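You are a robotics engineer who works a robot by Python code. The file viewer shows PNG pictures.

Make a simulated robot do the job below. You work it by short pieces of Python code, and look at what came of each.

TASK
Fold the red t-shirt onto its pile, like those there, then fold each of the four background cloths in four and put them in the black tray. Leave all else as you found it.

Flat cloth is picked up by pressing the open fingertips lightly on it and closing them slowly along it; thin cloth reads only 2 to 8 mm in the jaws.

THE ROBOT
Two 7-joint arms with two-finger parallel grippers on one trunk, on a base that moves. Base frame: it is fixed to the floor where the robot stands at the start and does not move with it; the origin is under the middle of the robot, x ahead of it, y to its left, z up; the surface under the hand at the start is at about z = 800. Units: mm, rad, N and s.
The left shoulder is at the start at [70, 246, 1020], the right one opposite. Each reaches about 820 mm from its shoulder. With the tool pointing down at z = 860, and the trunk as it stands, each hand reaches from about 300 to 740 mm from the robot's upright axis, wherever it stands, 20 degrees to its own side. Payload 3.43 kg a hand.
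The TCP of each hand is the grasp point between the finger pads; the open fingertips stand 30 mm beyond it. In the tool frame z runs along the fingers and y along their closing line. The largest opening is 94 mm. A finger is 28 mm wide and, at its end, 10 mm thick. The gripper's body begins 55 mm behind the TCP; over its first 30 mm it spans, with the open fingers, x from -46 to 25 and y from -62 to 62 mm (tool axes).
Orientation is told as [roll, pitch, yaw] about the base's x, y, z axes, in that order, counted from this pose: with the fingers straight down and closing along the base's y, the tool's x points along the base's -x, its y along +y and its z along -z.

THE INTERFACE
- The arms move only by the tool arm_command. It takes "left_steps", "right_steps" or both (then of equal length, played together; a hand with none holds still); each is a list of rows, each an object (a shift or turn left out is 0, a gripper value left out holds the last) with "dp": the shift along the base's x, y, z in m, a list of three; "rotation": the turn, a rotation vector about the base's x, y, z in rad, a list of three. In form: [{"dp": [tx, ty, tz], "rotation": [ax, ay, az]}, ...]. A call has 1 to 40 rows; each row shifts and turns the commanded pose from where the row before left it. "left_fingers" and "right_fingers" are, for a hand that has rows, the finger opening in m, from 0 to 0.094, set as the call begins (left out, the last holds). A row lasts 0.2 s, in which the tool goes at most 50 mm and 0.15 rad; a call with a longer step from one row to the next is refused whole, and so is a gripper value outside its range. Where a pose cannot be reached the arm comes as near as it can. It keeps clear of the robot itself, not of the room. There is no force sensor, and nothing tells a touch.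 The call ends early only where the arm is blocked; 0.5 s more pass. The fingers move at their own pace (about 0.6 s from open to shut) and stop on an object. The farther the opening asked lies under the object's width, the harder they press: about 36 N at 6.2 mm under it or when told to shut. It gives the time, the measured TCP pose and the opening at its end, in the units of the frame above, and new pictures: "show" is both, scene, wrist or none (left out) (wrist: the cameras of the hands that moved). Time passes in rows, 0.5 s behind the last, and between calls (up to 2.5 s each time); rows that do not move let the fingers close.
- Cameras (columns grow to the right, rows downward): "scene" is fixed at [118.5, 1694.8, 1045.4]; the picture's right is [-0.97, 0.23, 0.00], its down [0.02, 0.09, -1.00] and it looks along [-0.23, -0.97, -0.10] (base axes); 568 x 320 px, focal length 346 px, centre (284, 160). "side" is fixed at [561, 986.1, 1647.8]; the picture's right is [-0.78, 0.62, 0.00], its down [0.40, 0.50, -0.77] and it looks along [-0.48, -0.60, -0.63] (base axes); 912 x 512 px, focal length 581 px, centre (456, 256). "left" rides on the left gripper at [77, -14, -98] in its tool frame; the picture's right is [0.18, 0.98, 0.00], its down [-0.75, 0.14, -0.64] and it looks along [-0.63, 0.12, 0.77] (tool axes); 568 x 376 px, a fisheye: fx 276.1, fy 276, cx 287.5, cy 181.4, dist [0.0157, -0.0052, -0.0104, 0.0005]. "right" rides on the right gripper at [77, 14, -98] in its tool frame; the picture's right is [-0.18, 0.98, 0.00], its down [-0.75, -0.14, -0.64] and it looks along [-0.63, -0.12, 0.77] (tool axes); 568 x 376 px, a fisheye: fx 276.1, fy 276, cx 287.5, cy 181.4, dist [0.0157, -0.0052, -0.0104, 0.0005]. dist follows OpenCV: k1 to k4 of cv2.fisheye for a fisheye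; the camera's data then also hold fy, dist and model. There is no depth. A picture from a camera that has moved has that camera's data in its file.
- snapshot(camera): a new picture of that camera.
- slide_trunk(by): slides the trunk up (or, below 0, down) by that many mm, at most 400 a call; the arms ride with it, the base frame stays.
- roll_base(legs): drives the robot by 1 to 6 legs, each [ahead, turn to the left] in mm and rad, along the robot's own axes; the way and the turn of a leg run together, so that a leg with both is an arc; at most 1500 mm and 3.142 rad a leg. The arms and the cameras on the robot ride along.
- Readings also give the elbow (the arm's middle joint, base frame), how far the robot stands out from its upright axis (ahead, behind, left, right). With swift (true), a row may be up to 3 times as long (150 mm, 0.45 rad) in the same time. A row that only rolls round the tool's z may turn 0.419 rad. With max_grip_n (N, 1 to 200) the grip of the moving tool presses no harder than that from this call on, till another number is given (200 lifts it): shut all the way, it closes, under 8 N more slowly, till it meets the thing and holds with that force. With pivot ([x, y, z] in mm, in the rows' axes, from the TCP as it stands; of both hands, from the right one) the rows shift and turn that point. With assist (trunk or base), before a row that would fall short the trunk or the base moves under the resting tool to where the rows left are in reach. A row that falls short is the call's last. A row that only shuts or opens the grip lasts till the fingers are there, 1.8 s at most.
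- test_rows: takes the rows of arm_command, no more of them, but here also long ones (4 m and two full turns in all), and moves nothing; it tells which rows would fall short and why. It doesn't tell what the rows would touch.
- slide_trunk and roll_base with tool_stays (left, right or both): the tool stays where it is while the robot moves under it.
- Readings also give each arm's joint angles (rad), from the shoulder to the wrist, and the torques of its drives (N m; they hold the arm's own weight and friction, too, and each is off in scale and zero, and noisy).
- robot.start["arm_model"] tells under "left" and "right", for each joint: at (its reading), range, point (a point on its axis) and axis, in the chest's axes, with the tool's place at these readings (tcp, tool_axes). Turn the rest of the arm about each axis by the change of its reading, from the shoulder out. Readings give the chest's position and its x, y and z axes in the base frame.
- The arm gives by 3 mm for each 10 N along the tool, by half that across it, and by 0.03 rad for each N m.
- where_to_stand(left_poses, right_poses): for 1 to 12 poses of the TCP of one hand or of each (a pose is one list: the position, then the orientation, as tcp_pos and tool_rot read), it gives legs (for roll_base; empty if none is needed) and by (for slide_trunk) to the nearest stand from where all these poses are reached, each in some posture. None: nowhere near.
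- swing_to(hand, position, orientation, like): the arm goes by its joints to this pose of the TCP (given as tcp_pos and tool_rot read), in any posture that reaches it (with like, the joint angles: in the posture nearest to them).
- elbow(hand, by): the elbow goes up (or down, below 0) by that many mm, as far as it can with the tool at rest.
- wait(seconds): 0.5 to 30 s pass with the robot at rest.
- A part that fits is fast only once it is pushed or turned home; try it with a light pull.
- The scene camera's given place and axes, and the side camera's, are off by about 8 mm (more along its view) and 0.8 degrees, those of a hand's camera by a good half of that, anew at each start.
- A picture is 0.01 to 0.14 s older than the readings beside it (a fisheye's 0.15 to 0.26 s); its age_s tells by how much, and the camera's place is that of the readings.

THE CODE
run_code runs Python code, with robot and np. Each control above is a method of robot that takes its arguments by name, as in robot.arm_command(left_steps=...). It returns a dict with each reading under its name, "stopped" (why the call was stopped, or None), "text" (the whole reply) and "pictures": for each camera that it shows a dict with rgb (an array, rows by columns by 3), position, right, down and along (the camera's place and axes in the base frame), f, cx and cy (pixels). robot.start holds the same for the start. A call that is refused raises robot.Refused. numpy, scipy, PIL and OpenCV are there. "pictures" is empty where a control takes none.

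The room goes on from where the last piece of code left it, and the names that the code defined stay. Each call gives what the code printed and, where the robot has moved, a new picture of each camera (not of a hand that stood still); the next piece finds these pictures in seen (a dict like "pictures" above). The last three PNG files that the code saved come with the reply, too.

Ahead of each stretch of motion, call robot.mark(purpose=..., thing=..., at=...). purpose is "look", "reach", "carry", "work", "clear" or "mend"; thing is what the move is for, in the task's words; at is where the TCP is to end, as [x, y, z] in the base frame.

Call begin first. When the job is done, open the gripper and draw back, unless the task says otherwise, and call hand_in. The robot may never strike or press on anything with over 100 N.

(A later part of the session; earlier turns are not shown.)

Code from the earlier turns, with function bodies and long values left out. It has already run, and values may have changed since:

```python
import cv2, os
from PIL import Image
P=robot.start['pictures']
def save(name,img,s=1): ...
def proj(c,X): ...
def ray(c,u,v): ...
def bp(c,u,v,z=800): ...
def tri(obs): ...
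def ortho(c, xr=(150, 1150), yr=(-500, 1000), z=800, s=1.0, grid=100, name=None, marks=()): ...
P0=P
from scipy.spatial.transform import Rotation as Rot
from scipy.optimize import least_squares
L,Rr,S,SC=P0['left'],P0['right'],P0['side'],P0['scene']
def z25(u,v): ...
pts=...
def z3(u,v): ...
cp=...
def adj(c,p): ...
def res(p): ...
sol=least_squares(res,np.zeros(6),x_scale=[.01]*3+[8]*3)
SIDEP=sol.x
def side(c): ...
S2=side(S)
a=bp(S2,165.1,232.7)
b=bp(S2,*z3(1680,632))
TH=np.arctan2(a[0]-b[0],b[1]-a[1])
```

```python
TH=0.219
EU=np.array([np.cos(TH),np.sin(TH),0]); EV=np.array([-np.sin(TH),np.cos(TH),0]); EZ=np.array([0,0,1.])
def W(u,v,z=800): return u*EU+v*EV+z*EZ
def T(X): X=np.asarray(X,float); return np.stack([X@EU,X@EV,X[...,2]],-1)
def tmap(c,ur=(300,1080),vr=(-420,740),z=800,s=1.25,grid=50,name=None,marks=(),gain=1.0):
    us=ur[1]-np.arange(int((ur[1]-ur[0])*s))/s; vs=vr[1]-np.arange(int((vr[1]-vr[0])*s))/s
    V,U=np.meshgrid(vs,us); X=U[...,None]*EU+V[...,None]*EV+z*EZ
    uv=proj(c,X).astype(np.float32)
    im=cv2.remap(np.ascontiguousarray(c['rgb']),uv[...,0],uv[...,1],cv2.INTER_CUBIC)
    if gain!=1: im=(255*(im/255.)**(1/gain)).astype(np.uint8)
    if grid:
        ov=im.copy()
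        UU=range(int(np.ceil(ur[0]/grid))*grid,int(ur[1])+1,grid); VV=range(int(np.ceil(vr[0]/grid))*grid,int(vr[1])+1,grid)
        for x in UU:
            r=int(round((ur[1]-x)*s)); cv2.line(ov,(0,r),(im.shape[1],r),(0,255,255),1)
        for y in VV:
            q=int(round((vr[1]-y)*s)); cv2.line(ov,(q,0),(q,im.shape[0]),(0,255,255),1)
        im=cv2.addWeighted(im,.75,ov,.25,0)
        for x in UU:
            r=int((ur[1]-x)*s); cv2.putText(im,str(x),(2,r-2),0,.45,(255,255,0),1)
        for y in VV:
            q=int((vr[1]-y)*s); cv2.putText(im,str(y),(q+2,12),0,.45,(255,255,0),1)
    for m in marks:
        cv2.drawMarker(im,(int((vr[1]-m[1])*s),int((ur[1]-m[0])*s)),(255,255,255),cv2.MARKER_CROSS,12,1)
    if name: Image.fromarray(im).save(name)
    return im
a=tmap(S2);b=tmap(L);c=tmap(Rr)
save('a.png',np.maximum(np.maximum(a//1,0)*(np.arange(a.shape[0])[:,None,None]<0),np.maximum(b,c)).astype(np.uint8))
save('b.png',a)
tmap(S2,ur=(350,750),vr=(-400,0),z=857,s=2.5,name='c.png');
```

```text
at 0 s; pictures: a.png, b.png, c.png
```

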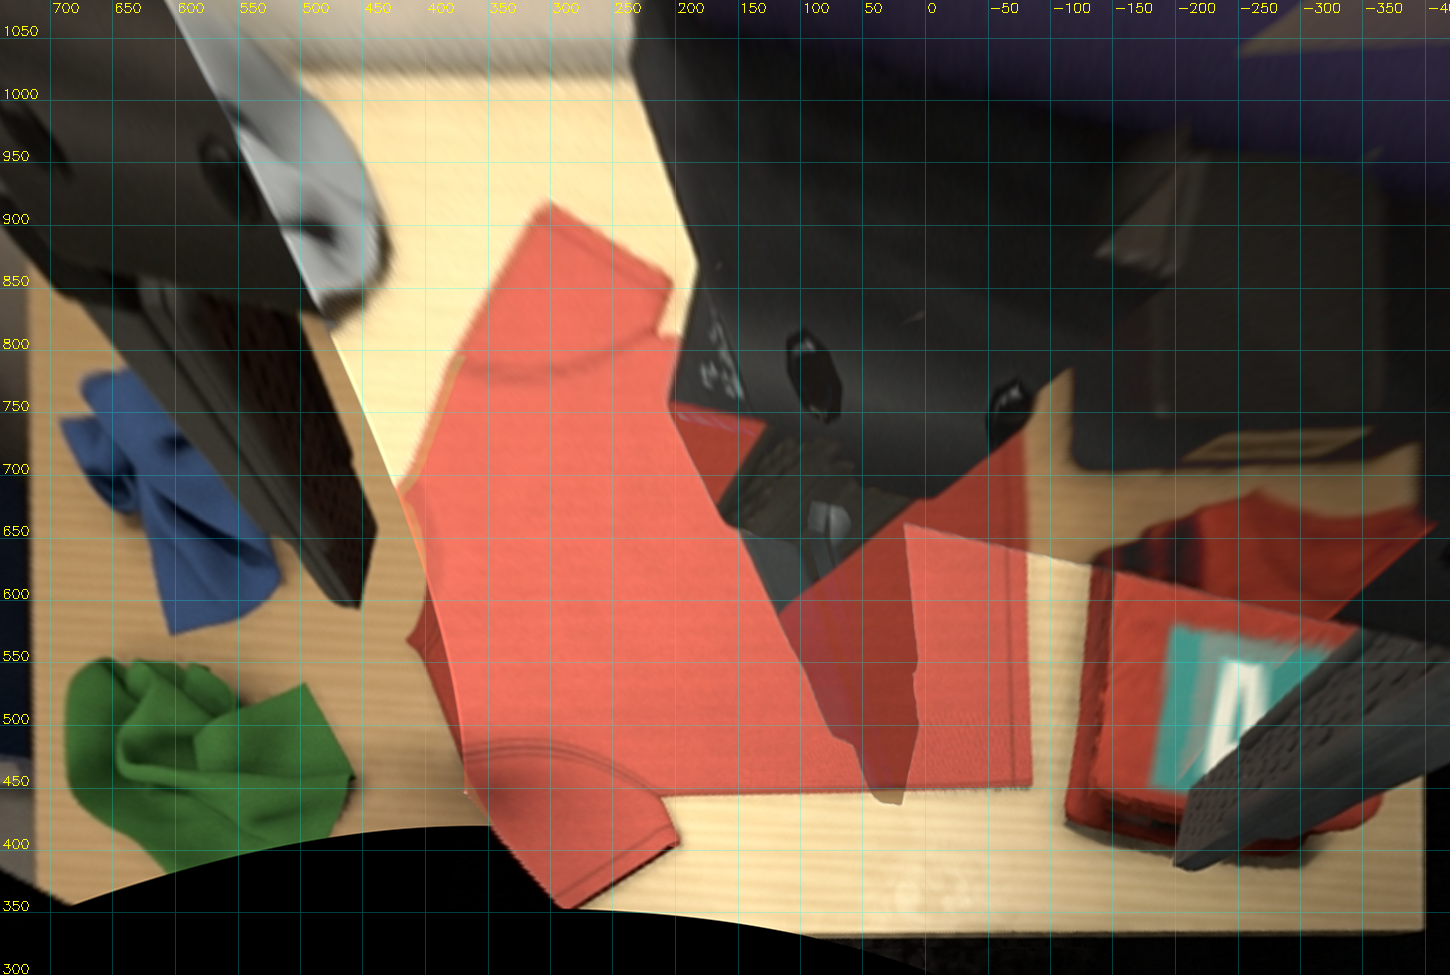

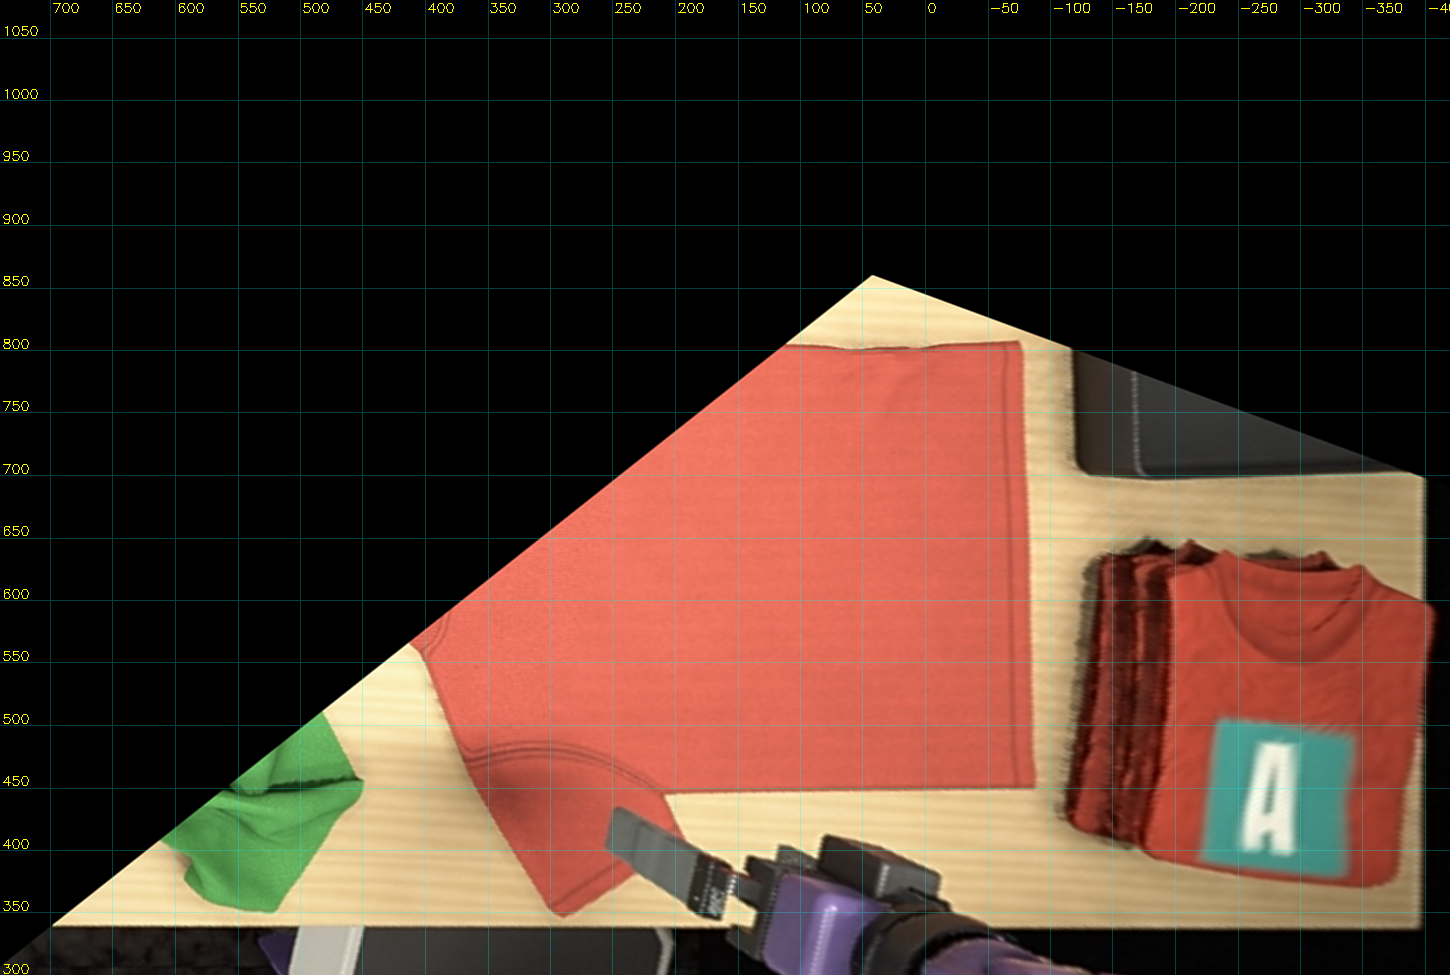

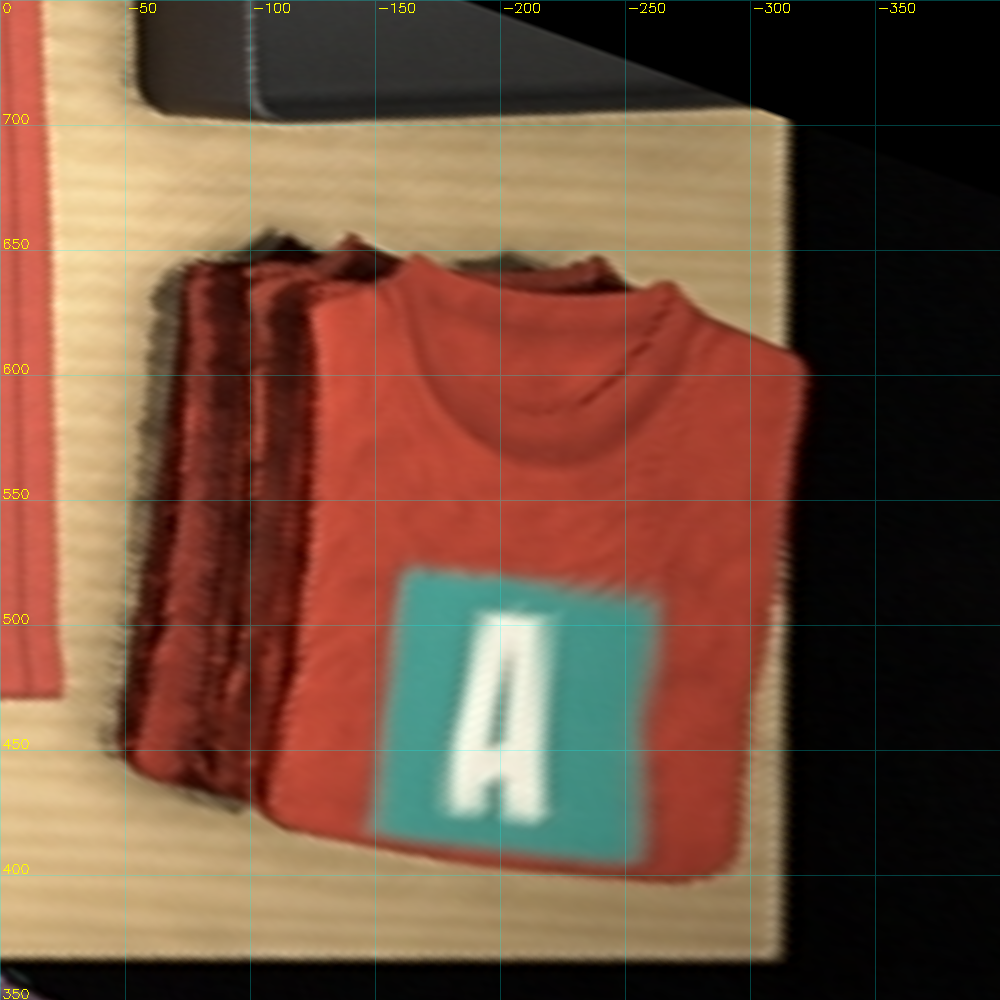

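```python
from scipy.spatial.transform import Slerp
from scipy.interpolate import PchipInterpolator, CubicSpline
R0=Rot.from_matrix(np.diag([-1.,1,-1]))
D=np.radians
def ori(yaw=0,tv=0,tu=0):
    """yaw (deg) from table axes; tv: turn about table v (+ = fingers point to -u); tu: turn about table u (+ = fingers point to +v)"""
    return Rot.from_rotvec(EU*D(tu))*Rot.from_rotvec(EV*D(tv))*Rot.from_rotvec(EZ*(TH+D(yaw)))*R0
def pose(u,v,z,yaw=0,tv=0,tu=0):
    R=ori(yaw,tv,tu); return (W(u,v,z)-30*R.apply([0,0,1]),R)
def rdpose(r,h): return (np.array(r[h+'_tcp_pos'],float),Rot.from_euler('xyz',r[h+'_tool_rot'])*R0)
def tip(p): return T(p[0]+30*p[1].apply([0,0,1]))
def p6(p): return [float(x) for x in p[0]]+[float(x) for x in (p[1]*R0.inv()).as_euler('xyz')]
last=robot.start
CMD={h:rdpose(last,h) for h in('left','right')}
def rows_of(p0,ps):
    out=[]
    for p in ps:
        out.append({'dp':[float(x) for x in (p[0]-p0[0])/1000],'rotation':[float(x) for x in (p[1]*p0[1].inv()).as_rotvec()]}); p0=p
    return out
def to_cur(p,st):
    # st=(u,v,heading rel. table): pose as the robot would meet it from there, put in the present stance
    cx,cy,ch=last['robot x, y, heading']; R=Rot.from_rotvec(EZ*(ch-(TH+st[2])))
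    return (R.apply(p[0]-W(st[0],st[1],0))+[cx,cy,0],R*p[1])
def test(L=None,R=None,st=None,dz=0):
    kw={}
    for h,ps in(('left',L),('right',R)):
        if ps:
            if st is not None: ps=[to_cur(p,st) for p in ps]
            ps=[(p[0]-[0,0,dz],p[1]) for p in ps]
            kw[h+'_steps']=rows_of(CMD[h],ps)
    try:
        r=robot.test_rows(**kw); return r['text']
    except robot.Refused as e: return 'REFUSED '+str(e)
Ln=[pose(385,284,860,-90),pose(385,284,802,-90),pose(470,284,900,-90,0),pose(560,284,915,-90,15),pose(655,284,815,-90,35),pose(720,284,830,-90,30)]
Rn=[pose(480,-64,860,90),pose(480,-64,802,90),pose(515,-64,830,90,0),pose(540,-64,835,90,15),pose(565,-64,815,90,35),pose(630,-64,830,90,30)]
print(test(Ln,Rn))
for st in[(105,32,.2),(100,0,0),(130,30,0)]:
    print(st,test(Ln,Rn,st))
```

```text
left hand would fall short: row 1, 5, 6 (row 1: the arm would meet the robot's body; short by 29.0 mm and 0.209 rad; no clear posture reaches the last pose from here; it does with the base 200.0 mm ahead and 0.0 to the left; with assist the robot looks for a place from which the rows are in reach)
right hand would fall short: row 5, 6 (row 5: the arm is stretched; short by 37.0 mm and 0.297 rad; no clear posture reaches the last pose from here; it does with the base 200.0 mm ahead and 0.0 to the left; with assist the robot looks for a place from which the rows are in reach)
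(105, 32, 0.2) left hand would fall short: row 1, 2, 3, 4, 5, 6 (row 1: the arm would meet the robot's body; short by 223.0 mm and 1.379 rad; no clear posture reaches the last pose from here; it does with the base 200.0 mm ahead and 0.0 to the left; with assist the robot looks for a place from which the rows are in reach)
(100, 0, 0) left hand would fall short: row 1, 2, 3, 6 (row 1: the arm would meet the robot's body; short by 166.0 mm and 1.134 rad; no clear posture reaches the last pose from here; it does with the base 100.0 mm ahead and 0.0 to the left; it does with the tool turned by [0.0, -0.524, 0.0] rad about the base axes; with assist the robot looks for a place from which the rows are in reach)
(130, 30, 0) left hand would fall short: row 1, 2, 3, 4, 6 (row 1: the arm would meet the robot's body; short by 210.0 mm and 1.239 rad; no clear posture reaches the last pose from here; it does with the base 100.0 mm ahead and 0.0 to the left; it does with the tool turned by [0.314, -0.367, -0.192] rad about the base axes; with assist the robot looks for a place from which the rows are in reach)
at 0 s; pictures: scene, side
```

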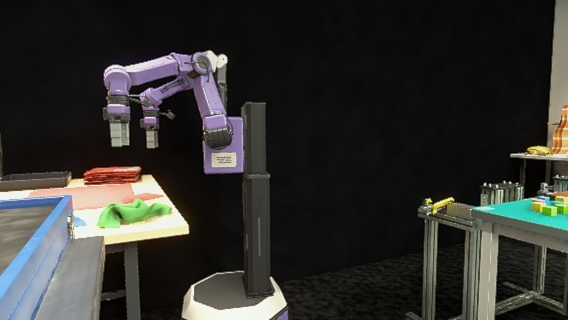

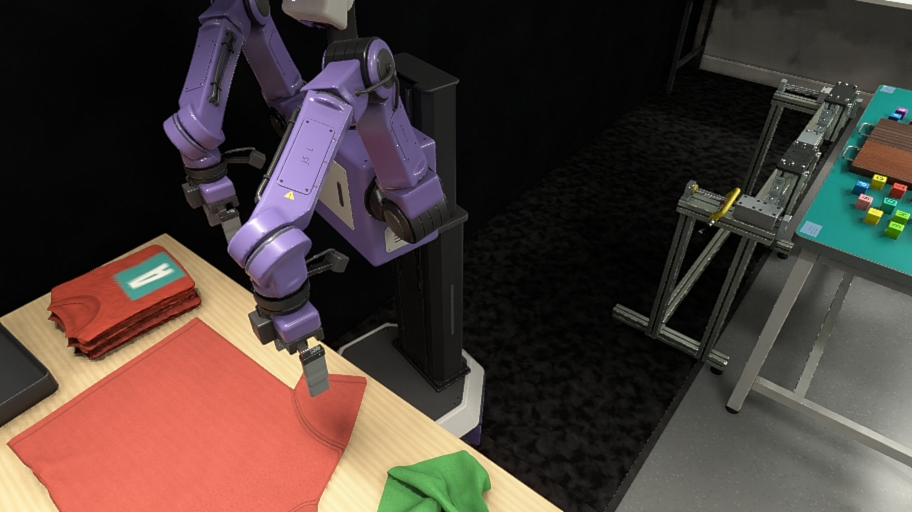

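```python
import re,time
def short(t): 
    return ' | '.join(x[:150] for x in t.split('\n') if x)
t0=time.time()
for dz in(0,100,200,-100):
  for yaw in(-90,0,90):
    print(dz,yaw,short(test([pose(450,284,930,yaw),pose(385,284,860,yaw),pose(385,284,802,yaw)],None,None,dz)))
print(time.time()-t0)
```

```text
0 -90 left hand would fall short: row 2 (row 2: the arm would meet the robot's body; short by 37.0 mm and 0.0 rad; another posture of the arm reaches the la
0 0 left hand would fall short: row 2 (row 2: the arm would meet the robot's body; short by 55.0 mm and 0.0 rad; another posture of the arm reaches the la
0 90 left hand would fall short: row 2 (row 2: the arm would meet the robot's body; short by 44.0 mm and 0.0 rad; another posture of the arm reaches the la
100 -90 every row is in reach
100 0 every row is in reach
100 90 every row is in reach
200 -90 every row is in reach
200 0 every row is in reach
200 90 every row is in reach
-100 -90 left hand would fall short: row 1, 2, 3 (row 1: the arm would meet the robot's body; short by 22.0 mm and 0.436 rad; another posture of the arm reache
-100 0 left hand would fall short: row 1, 2, 3 (row 1: the arm would meet the robot's body; short by 22.0 mm and 0.07 rad; another posture of the arm reaches
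-100 90 left hand would fall short: row 1, 2, 3 (row 1: the arm would meet the robot's body; short by 23.0 mm and 0.611 rad; another posture of the arm reache
3.122617721557617
at 0 s; pictures: scene, side
```

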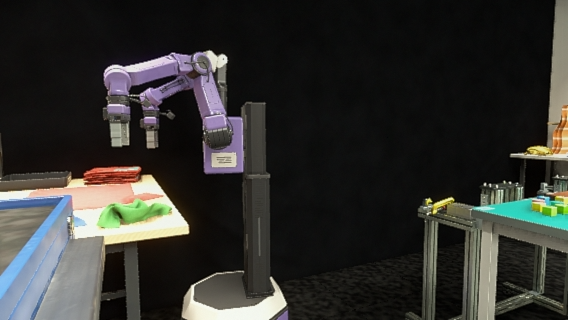

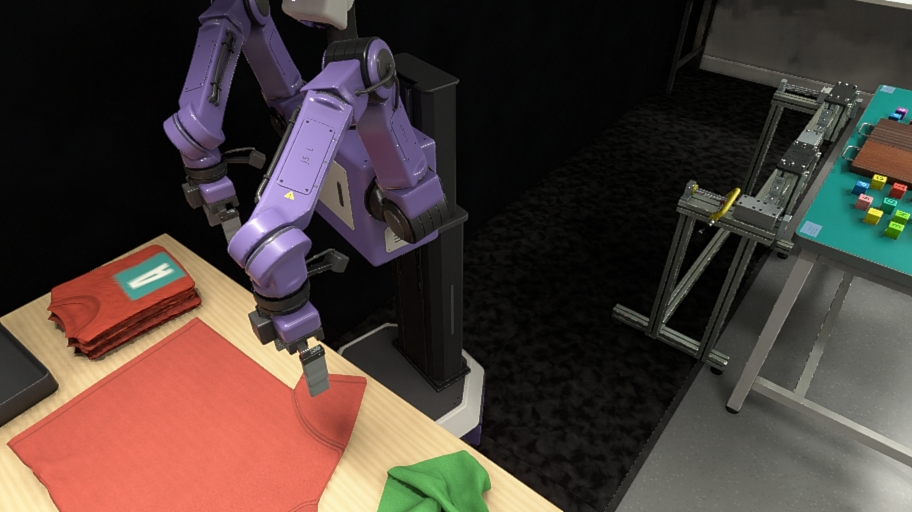

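```python
def bad(t):
    m=re.findall(r'(left|right) hand would fall short: row ([\d, ]+)',t)
    return {h:[int(x) for x in s.replace(',',' ').split()] for h,s in m}
for dz in(60,120,180,240):
  for tv in(0,25):
    us=list(range(400,140,-20))
    b=bad(test([pose(400,260,900,-90,tv)]+[pose(u,260,802,-90,tv) for u in us],None,(0,0,0),dz)).get('left',[])
    near=us[b[0]-2] if b else None
    us=list(range(500,780,20))
    b2=bad(test([pose(450,260,900,-90,tv)]+[pose(u,260,802,-90,tv) for u in us],None,(0,0,0),dz)).get('left',[])
    print(dz,tv,'first bad near',near,'first bad far',us[b2[0]-2] if b2 else None)
for dz in (120,180):
  for st in[(60,0,0),(80,0,0),(100,0,0),(100,20,0.15)]:
    print(dz,st,short(test([pose(450,284,930,-90)]+Ln,[pose(480,-64,930,90)]+Rn,st,dz)))
```

```text
60 0 first bad near 300 first bad far 700
60 25 first bad near 200 first bad far 620
120 0 first bad near 280 first bad far 700
120 25 first bad near 180 first bad far 600
180 0 first bad near 240 first bad far 680
180 25 first bad near None first bad far 580
240 0 first bad near None first bad far 660
240 25 first bad near None first bad far 560
120 (60, 0, 0) left hand would fall short: row 6, 7 (row 6: the arm is stretched; short by 33.0 mm and 0.087 rad; no clear posture reaches the last pose from here; i | right hand would fall short: row 7 (row 7: the arm is stretched; short by 33.0 mm and 0.035 rad; no clear posture reaches the last pose from here; it 
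120 (80, 0, 0) left hand would fall short: row 2, 6, 7 (row 2: joint 4 at its end (1 is at the shoulder); short by 11.0 mm and 0.0 rad; no clear posture reaches the 
120 (100, 0, 0) left hand would fall short: row 2, 3, 6, 7 (row 2: joint 4 at its end (1 is at the shoulder); short by 47.0 mm and 0.0 rad; no clear posture reaches t
120 (100, 20, 0.15) left hand would fall short: row 1, 6, 7 (row 1: the arm would meet the robot's body; short by 121.0 mm and 0.716 rad; no clear posture reaches the las
180 (60, 0, 0) left hand would fall short: row 6, 7 (row 6: the arm is stretched; short by 44.0 mm and 0.105 rad; no clear posture reaches the last pose from here; i | right hand would fall short: row 7 (row 7: the arm is stretched; short by 61.0 mm and 0.087 rad; no clear posture reaches the last pose from here; it 
180 (80, 0, 0) left hand would fall short: row 6, 7 (row 6: the arm is stretched; short by 30.0 mm and 0.07 rad; no clear posture reaches the last pose from here; it | right hand would fall short: row 7 (row 7: the arm is stretched; short by 29.0 mm and 0.035 rad; the last pose is in reach with the trunk moved by -10
180 (100, 0, 0) left hand would fall short: row 2, 6, 7 (row 2: joint 4 at its end (1 is at the shoulder); short by 6.0 mm and 0.0 rad; no clear posture reaches the l
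180 (100, 20, 0.15) left hand would fall short: row 6, 7 (row 6: the arm is stretched; short by 44.0 mm and 0.105 rad; no clear posture reaches the last pose from here; i
at 0 s; pictures: scene, side
```

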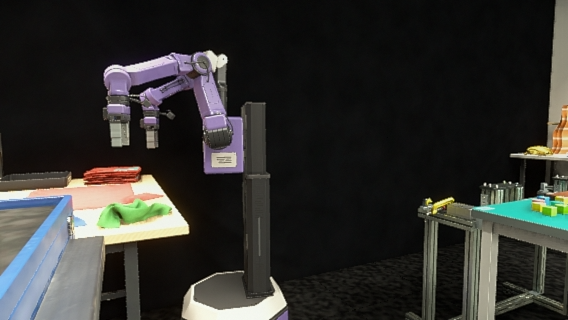

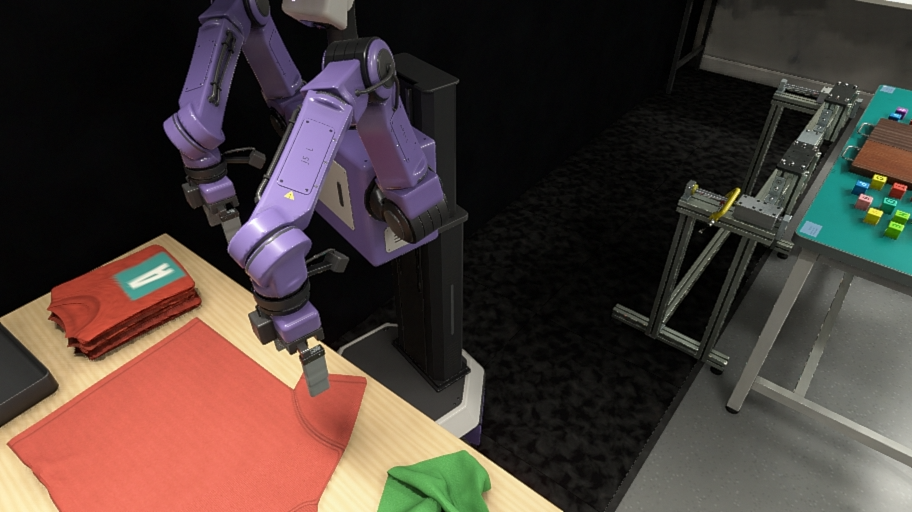

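```python
Ln=[pose(450,284,950,-45),pose(385,284,860,-90),pose(385,284,802,-90),pose(470,284,900,-90,0),pose(560,284,915,-90,15),pose(655,284,815,-90,35),pose(720,284,830,-90,15)]
Rn=[pose(480,-64,950,45),pose(480,-64,860,90),pose(480,-64,802,90),pose(515,-64,830,90,0),pose(540,-64,835,90,15),pose(565,-64,815,90,35),pose(630,-64,830,90,15)]
for dz in (200,235):
  for st in[(130,130,0),(150,130,0),(170,130,0),(150,90,0)]:
    print(dz,st,short(test(Ln,Rn,st,dz)))
Lf=[pose(720,284,900,-90),pose(885,295,860,-90),pose(885,295,802,-90),pose(800,295,900,-90,0),pose(700,295,915,-90,-15),pose(600,295,820,-90,-35),pose(530,295,830,-90,-15)]
Rf=[pose(630,-64,900,90),pose(778,-56,860,90),pose(778,-56,802,90),pose(740,-56,830,90,0),pose(715,-56,835,90,-15),pose(690,-56,815,90,-35),pose(630,-56,830,90,-15)]
for dz in (200,235):
  for st in[(250,130,0),(270,130,0),(290,130,0)]:
    print('far',dz,st,short(test(Lf,Rf,st,dz)))
```

```text
200 (130, 130, 0) left hand would fall short: row 1, 2, 3, 4, 6 (row 1: the arm would meet the robot's body; short by 287.0 mm and 0.593 rad; another posture of the arm
200 (150, 130, 0) left hand would fall short: row 1, 2, 3, 4, 5 (row 1: the arm would meet the robot's body; short by 300.0 mm and 0.611 rad; another posture of the arm
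200 (170, 130, 0) left hand would fall short: row 1, 2, 3, 4, 5 (row 1: the arm would meet the robot's body; short by 312.0 mm and 0.628 rad; another posture of the arm
200 (150, 90, 0) left hand would fall short: row 1, 2, 3, 4 (row 1: the arm would meet the robot's body; short by 263.0 mm and 0.576 rad; another posture of the arm re
235 (130, 130, 0) left hand would fall short: row 1, 2, 3, 4, 6, 7 (row 1: the arm would meet the robot's body; short by 292.0 mm and 0.576 rad; another posture of the 
235 (150, 130, 0) left hand would fall short: row 1, 2, 3, 4 (row 1: the arm would meet the robot's body; short by 309.0 mm and 0.593 rad; another posture of the arm re
235 (170, 130, 0) left hand would fall short: row 1, 2, 3, 4, 5 (row 1: the arm would meet the robot's body; short by 324.0 mm and 0.611 rad; another posture of the arm
235 (150, 90, 0) left hand would fall short: row 1, 2, 3, 4 (row 1: the arm would meet the robot's body; short by 263.0 mm and 0.541 rad; another posture of the arm re
far 200 (250, 130, 0) left hand would fall short: row 7 (row 7: joint 4 at its end (1 is at the shoulder); short by 6.0 mm and 0.035 rad; the last pose is in reach with the
far 200 (270, 130, 0) left hand would fall short: row 7 (row 7: joint 4 at its end (1 is at the shoulder); short by 32.0 mm and 0.175 rad; the last pose is in reach with th
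far 200 (290, 130, 0) left hand would fall short: row 7 (row 7: joint 4 at its end (1 is at the shoulder); short by 51.0 mm and 0.279 rad; the last pose is in reach with th
far 235 (250, 130, 0) every row is in reach
far 235 (270, 130, 0) every row is in reach
far 235 (290, 130, 0) every row is in reach
at 0 s; pictures: scene, side
```

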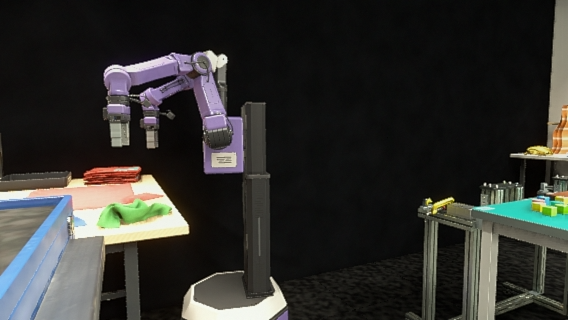

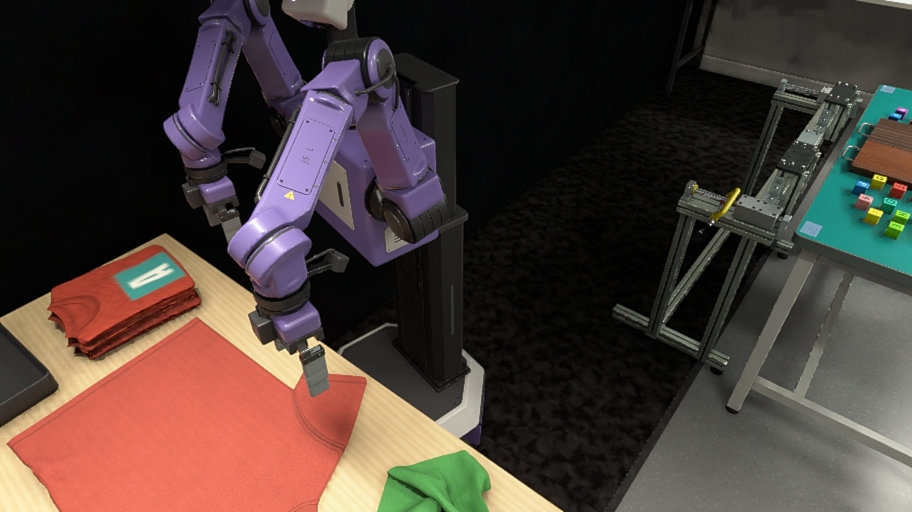

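```python
for dz in (235,):
  for st in[(130,130,0),(150,130,0),(170,130,0),(150,90,0),(170,90,0),(170,50,0)]:
    Ln[0]=pose(st[0]+400,st[1]+300,880,-45); Rn[0]=pose(st[0]+400,st[1]-150,880,45)
    print(dz,st,short(test(Ln,Rn,st,dz)))
print(robot.test_rows(left_steps=[{'dp':[0,0,-.2]}]).keys())
```

```text
235 (130, 130, 0) left hand would fall short: row 6, 7 (row 6: the arm is stretched; short by 14.0 mm and 0.035 rad; another posture of the arm reaches the last pose; w
235 (150, 130, 0) every row is in reach
235 (170, 130, 0) left hand would fall short: row 2 (row 2: joint 4 at its end (1 is at the shoulder); short by 26.0 mm and 0.087 rad; another posture of the arm reache
235 (150, 90, 0) left hand would fall short: row 2 (row 2: joint 4 at its end (1 is at the shoulder); short by 12.0 mm and 0.052 rad; another posture of the arm reache
235 (170, 90, 0) left hand would fall short: row 2 (row 2: joint 4 at its end (1 is at the shoulder); short by 41.0 mm and 0.157 rad; another posture of the arm reache
235 (170, 50, 0) left hand would fall short: row 2, 3 (row 2: joint 4 at its end (1 is at the shoulder); short by 42.0 mm and 0.175 rad; another posture of the arm rea
dict_keys(['stopped', 'text', 'every row is in reach', 'pictures'])
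at 0 s; pictures: scene, side
```

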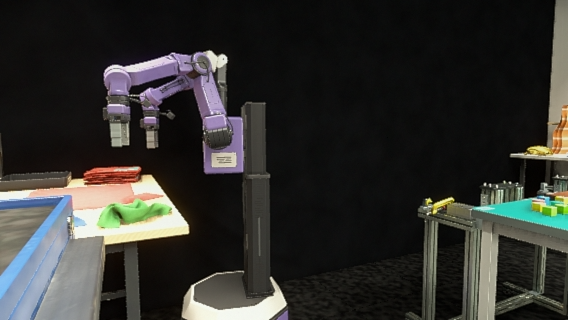

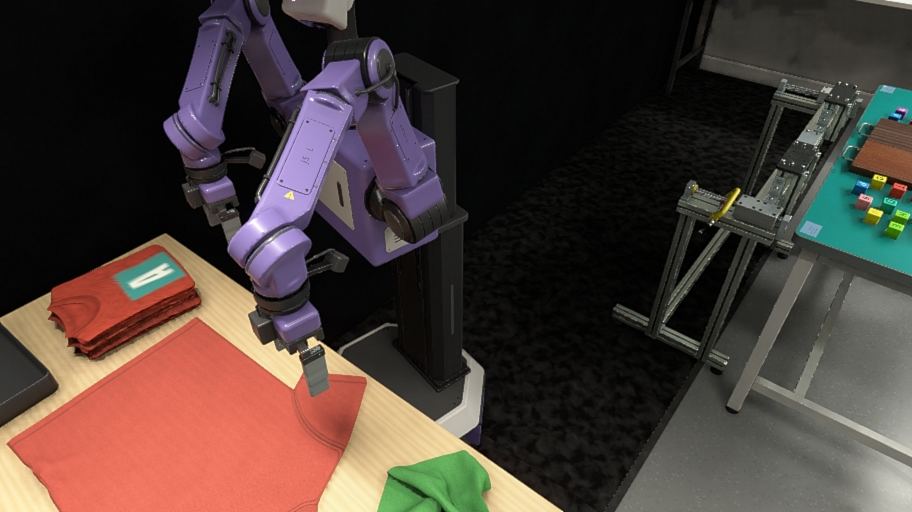

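```python
def simlegs(st,legs):
    u,v,h=st
    for d,a in legs:
        if abs(a)<1e-6: u+=d*np.cos(h); v+=d*np.sin(h)
        else: u+=d/a*(np.sin(h+a)-np.sin(h)); v-=d/a*(np.cos(h+a)-np.cos(h))
        h+=a
    return np.array([u,v,h])
def stance(r=None):
    x,y,h=(r or last)['robot x, y, heading']; t=T([x,y,0]); return np.array([t[0],t[1],h-TH])
def upd(r,resync=False):
    global last
    last=r
    if resync:
        for h in('left','right'): CMD[h]=rdpose(r,h)
    return r
def st():
    for h in('left','right'):
        p=rdpose(last,h)
        print(h,'tip',tip(p).round(1),'cmd',tip(CMD[h]).round(1),'rot err %.3f'%(p[1]*CMD[h][1].inv()).magnitude(),'grip',last[h+'_grip_width'],'q',np.round(last[h+'_joint angles'],2))
    print('stance',stance().round(3),'chest z',last['chest position'][2],'stopped',last['stopped'],'t',last['clock'])
s0=stance()
f=lambda p:(simlegs(s0,[[50,p[0]],[p[1],0],[50,p[2]]])-[150,130,0])*[1,1,200]
p=least_squares(f,[1,100,-.8]).x; legs=[[50,float(p[0])],[float(p[1]),0],[50,float(p[2])]]; print(legs)
robot.mark(purpose='reach',thing='red t-shirt',at=[float(x) for x in pose(385,284,802,-90)[0]])
upd(robot.slide_trunk(by=235),True); st()
PH0={k:robot.snapshot(camera=k)['pictures'][k] for k in('left','right')}
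upd(robot.roll_base(legs=legs),True); st()
PH1={k:robot.snapshot(camera=k)['pictures'][k] for k in('left','right')}
```

```text
[[50, 1.1914356875639773], [112.07080841410155, 0], [50, -0.9704356875639772]]
left tip [ 484.7  330.6 1232.1] cmd [ 484.7  330.6 1232.1] rot err 0.000 grip 93.7 q [ 2.96 -0.12 -0.63  1.85  0.64 -1.45 -0.27]
right tip [ 353.5  -55.7 1204.2] cmd [ 353.5  -55.7 1204.2] rot err 0.000 grip 93.8 q [ 2.93 -0.03  0.82  1.84  0.23 -1.35  1.25]
stance [ 0.346 -2.126 -0.221] chest z 1258.1 stopped None t 3.3
left tip [ 546.   561.3 1233.3] cmd [ 546.   561.3 1233.3] rot err 0.000 grip 93.7 q [ 2.96 -0.12 -0.63  1.85  0.64 -1.45 -0.27]
right tip [ 503.7  155.6 1205.6] cmd [ 503.7  155.6 1205.6] rot err 0.000 grip 93.8 q [ 2.93 -0.03  0.82  1.84  0.24 -1.35  1.25]
stance [ 1.47459e+02  1.31812e+02 -2.00000e-03] chest z 1258.3 stopped None t 10.2
at 10 s; pictures: scene, right, left, side
```

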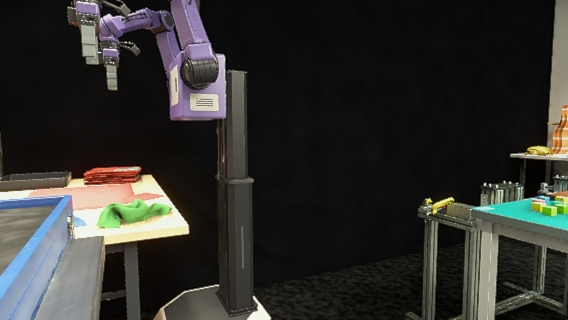

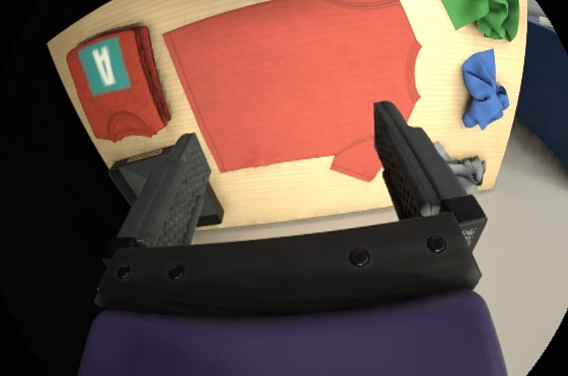

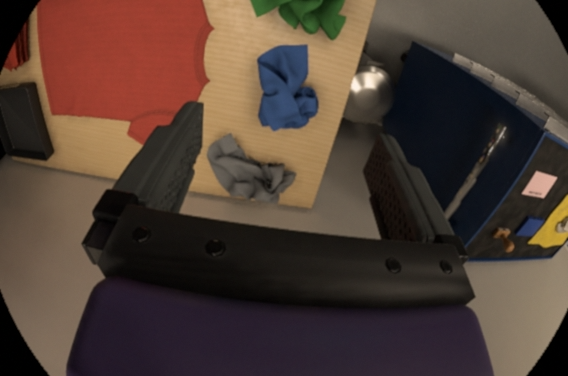

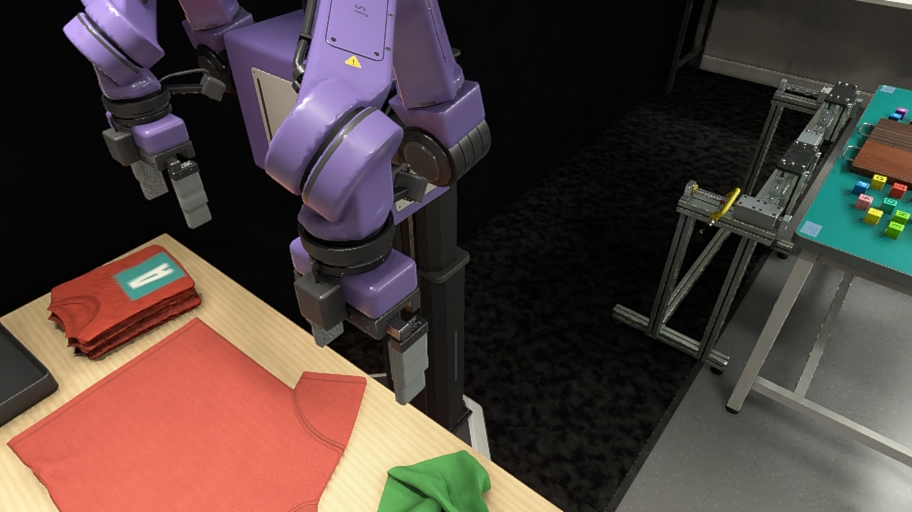

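```python
tmap(PH1['left'],ur=(300,1100),vr=(-420,800),s=1.2,name='a.png',gain=1.4)
tmap(PH0['right'],ur=(300,1100),vr=(-420,800),s=1.2,name='b.png',gain=1.2)
save('c.png',(255*(np.vstack([PH0['left']['rgb'][:260],PH1['left']['rgb'][:260]])/255.)**.7).astype(np.uint8),2.2)
```

```text
at 10 s; pictures: a.png, b.png, c.png
```

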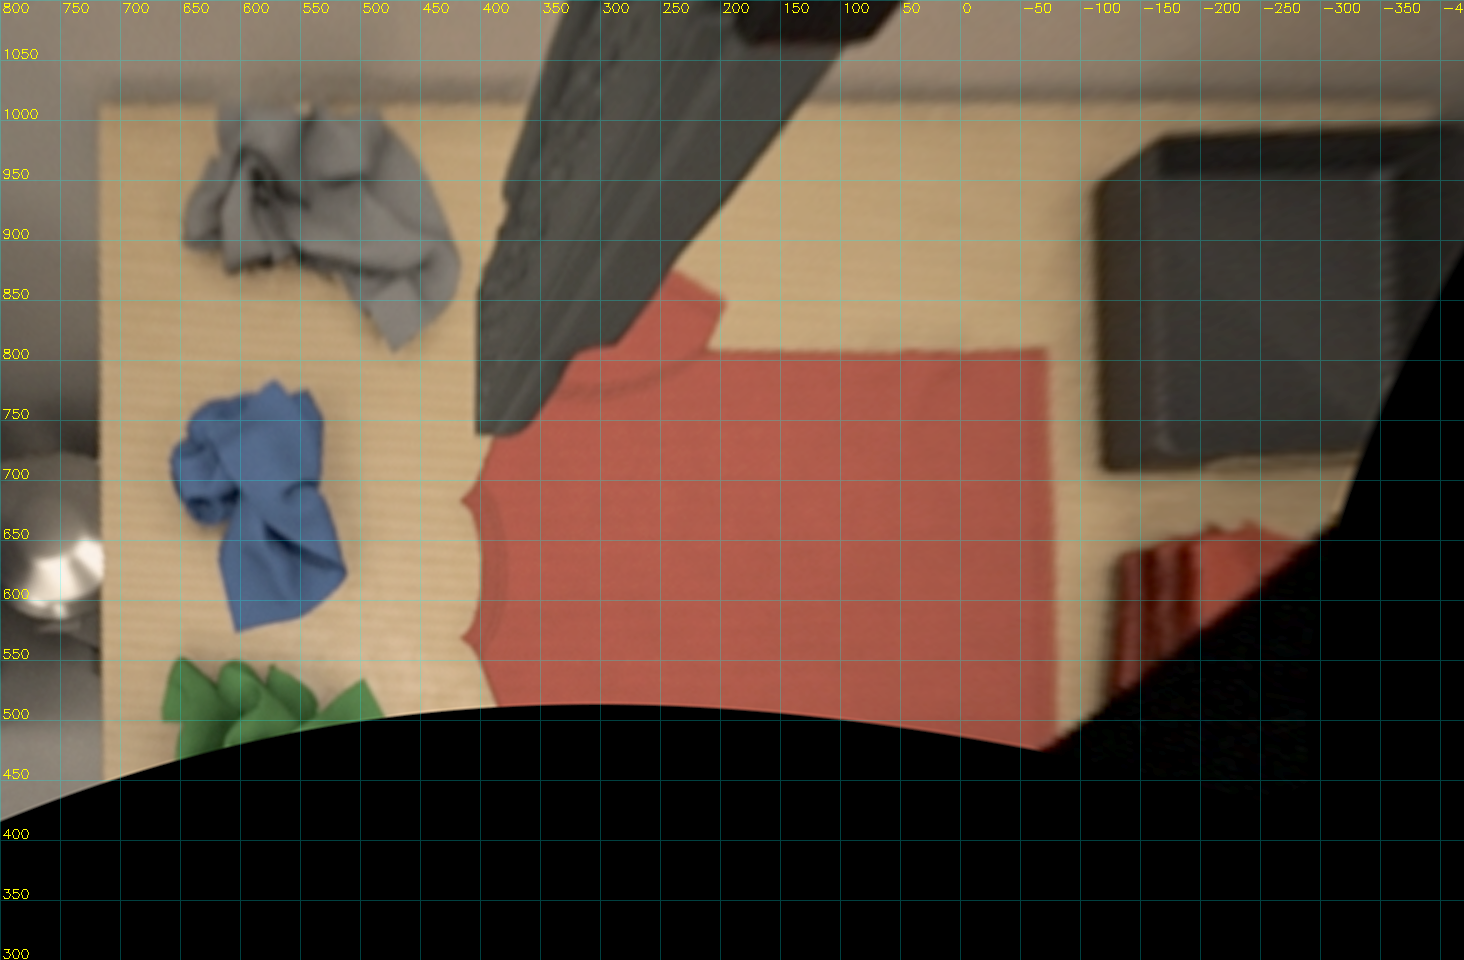

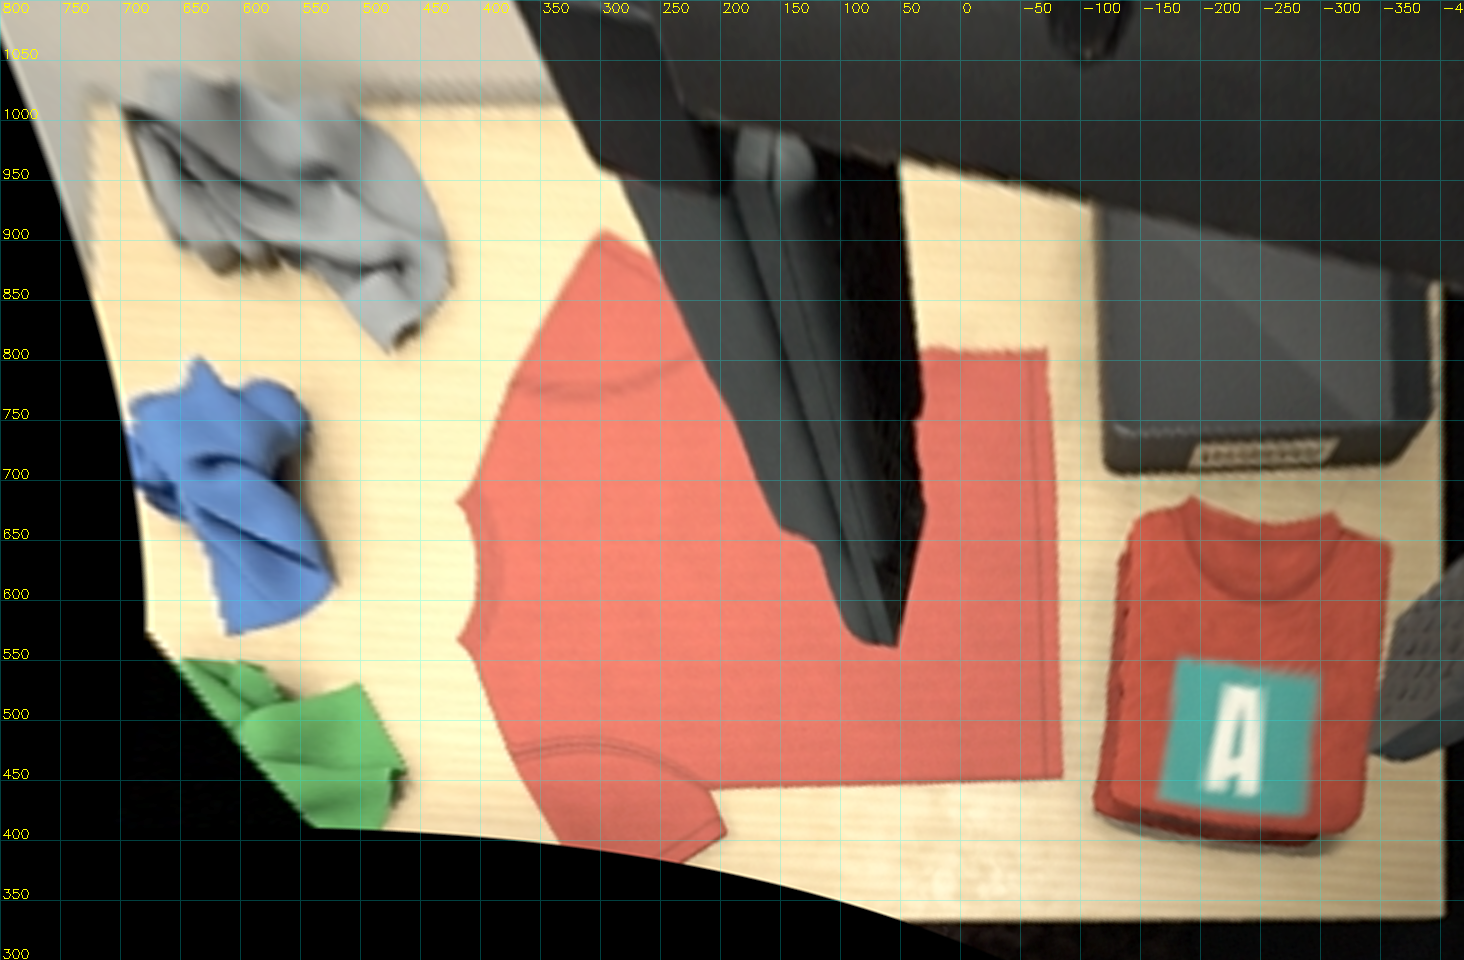

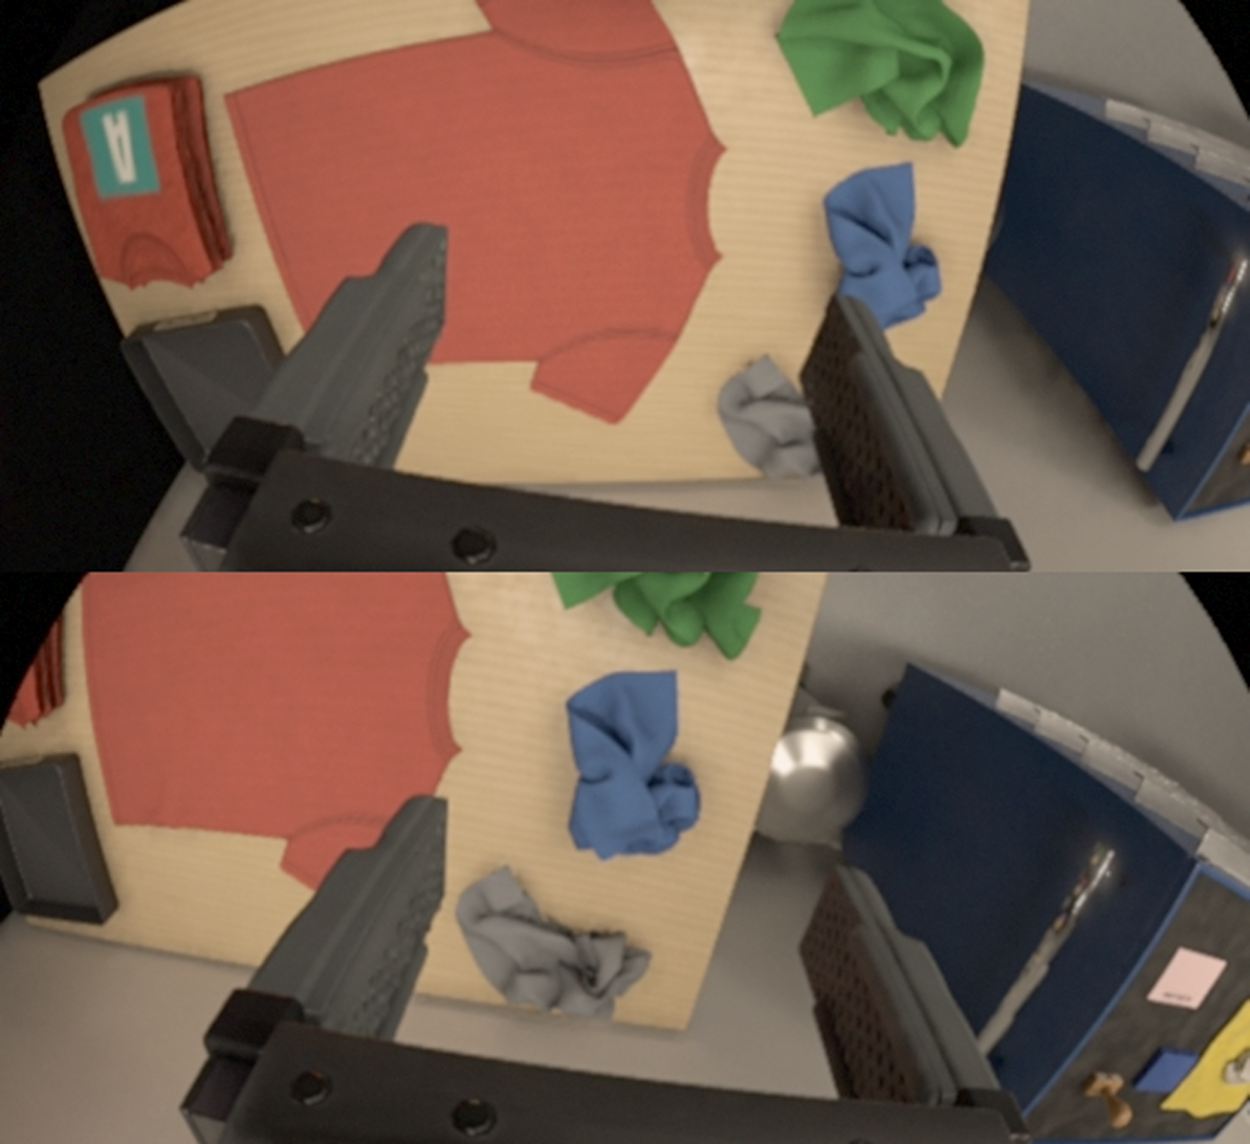

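```python
def crop(c,x0,y0,x1,y1,s,g=1.0):
    im=c['rgb'][y0:y1,x0:x1]; im=(255*(im/255.)**(1/g)).astype(np.uint8)
    return cv2.resize(im,None,fx=s,fy=s,interpolation=cv2.INTER_LANCZOS4)
def hcat(ims):
    H=max(i.shape[0] for i in ims); return np.hstack([np.pad(i,((0,H-i.shape[0]),(0,4),(0,0))) for i in ims])
def vcat(ims):
    H=max(i.shape[1] for i in ims); return np.vstack([np.pad(i,((0,4),(0,H-i.shape[1]),(0,0))) for i in ims])
save('a.png',hcat([crop(PH1['left'],195,35,335,215,5,1.4),crop(PH1['left'],440,120,568,280,5,1.4)]))
save('b.png',PH0['right']['rgb'][:260],2.5)
```

```text
at 10 s; pictures: a.png, b.png
```

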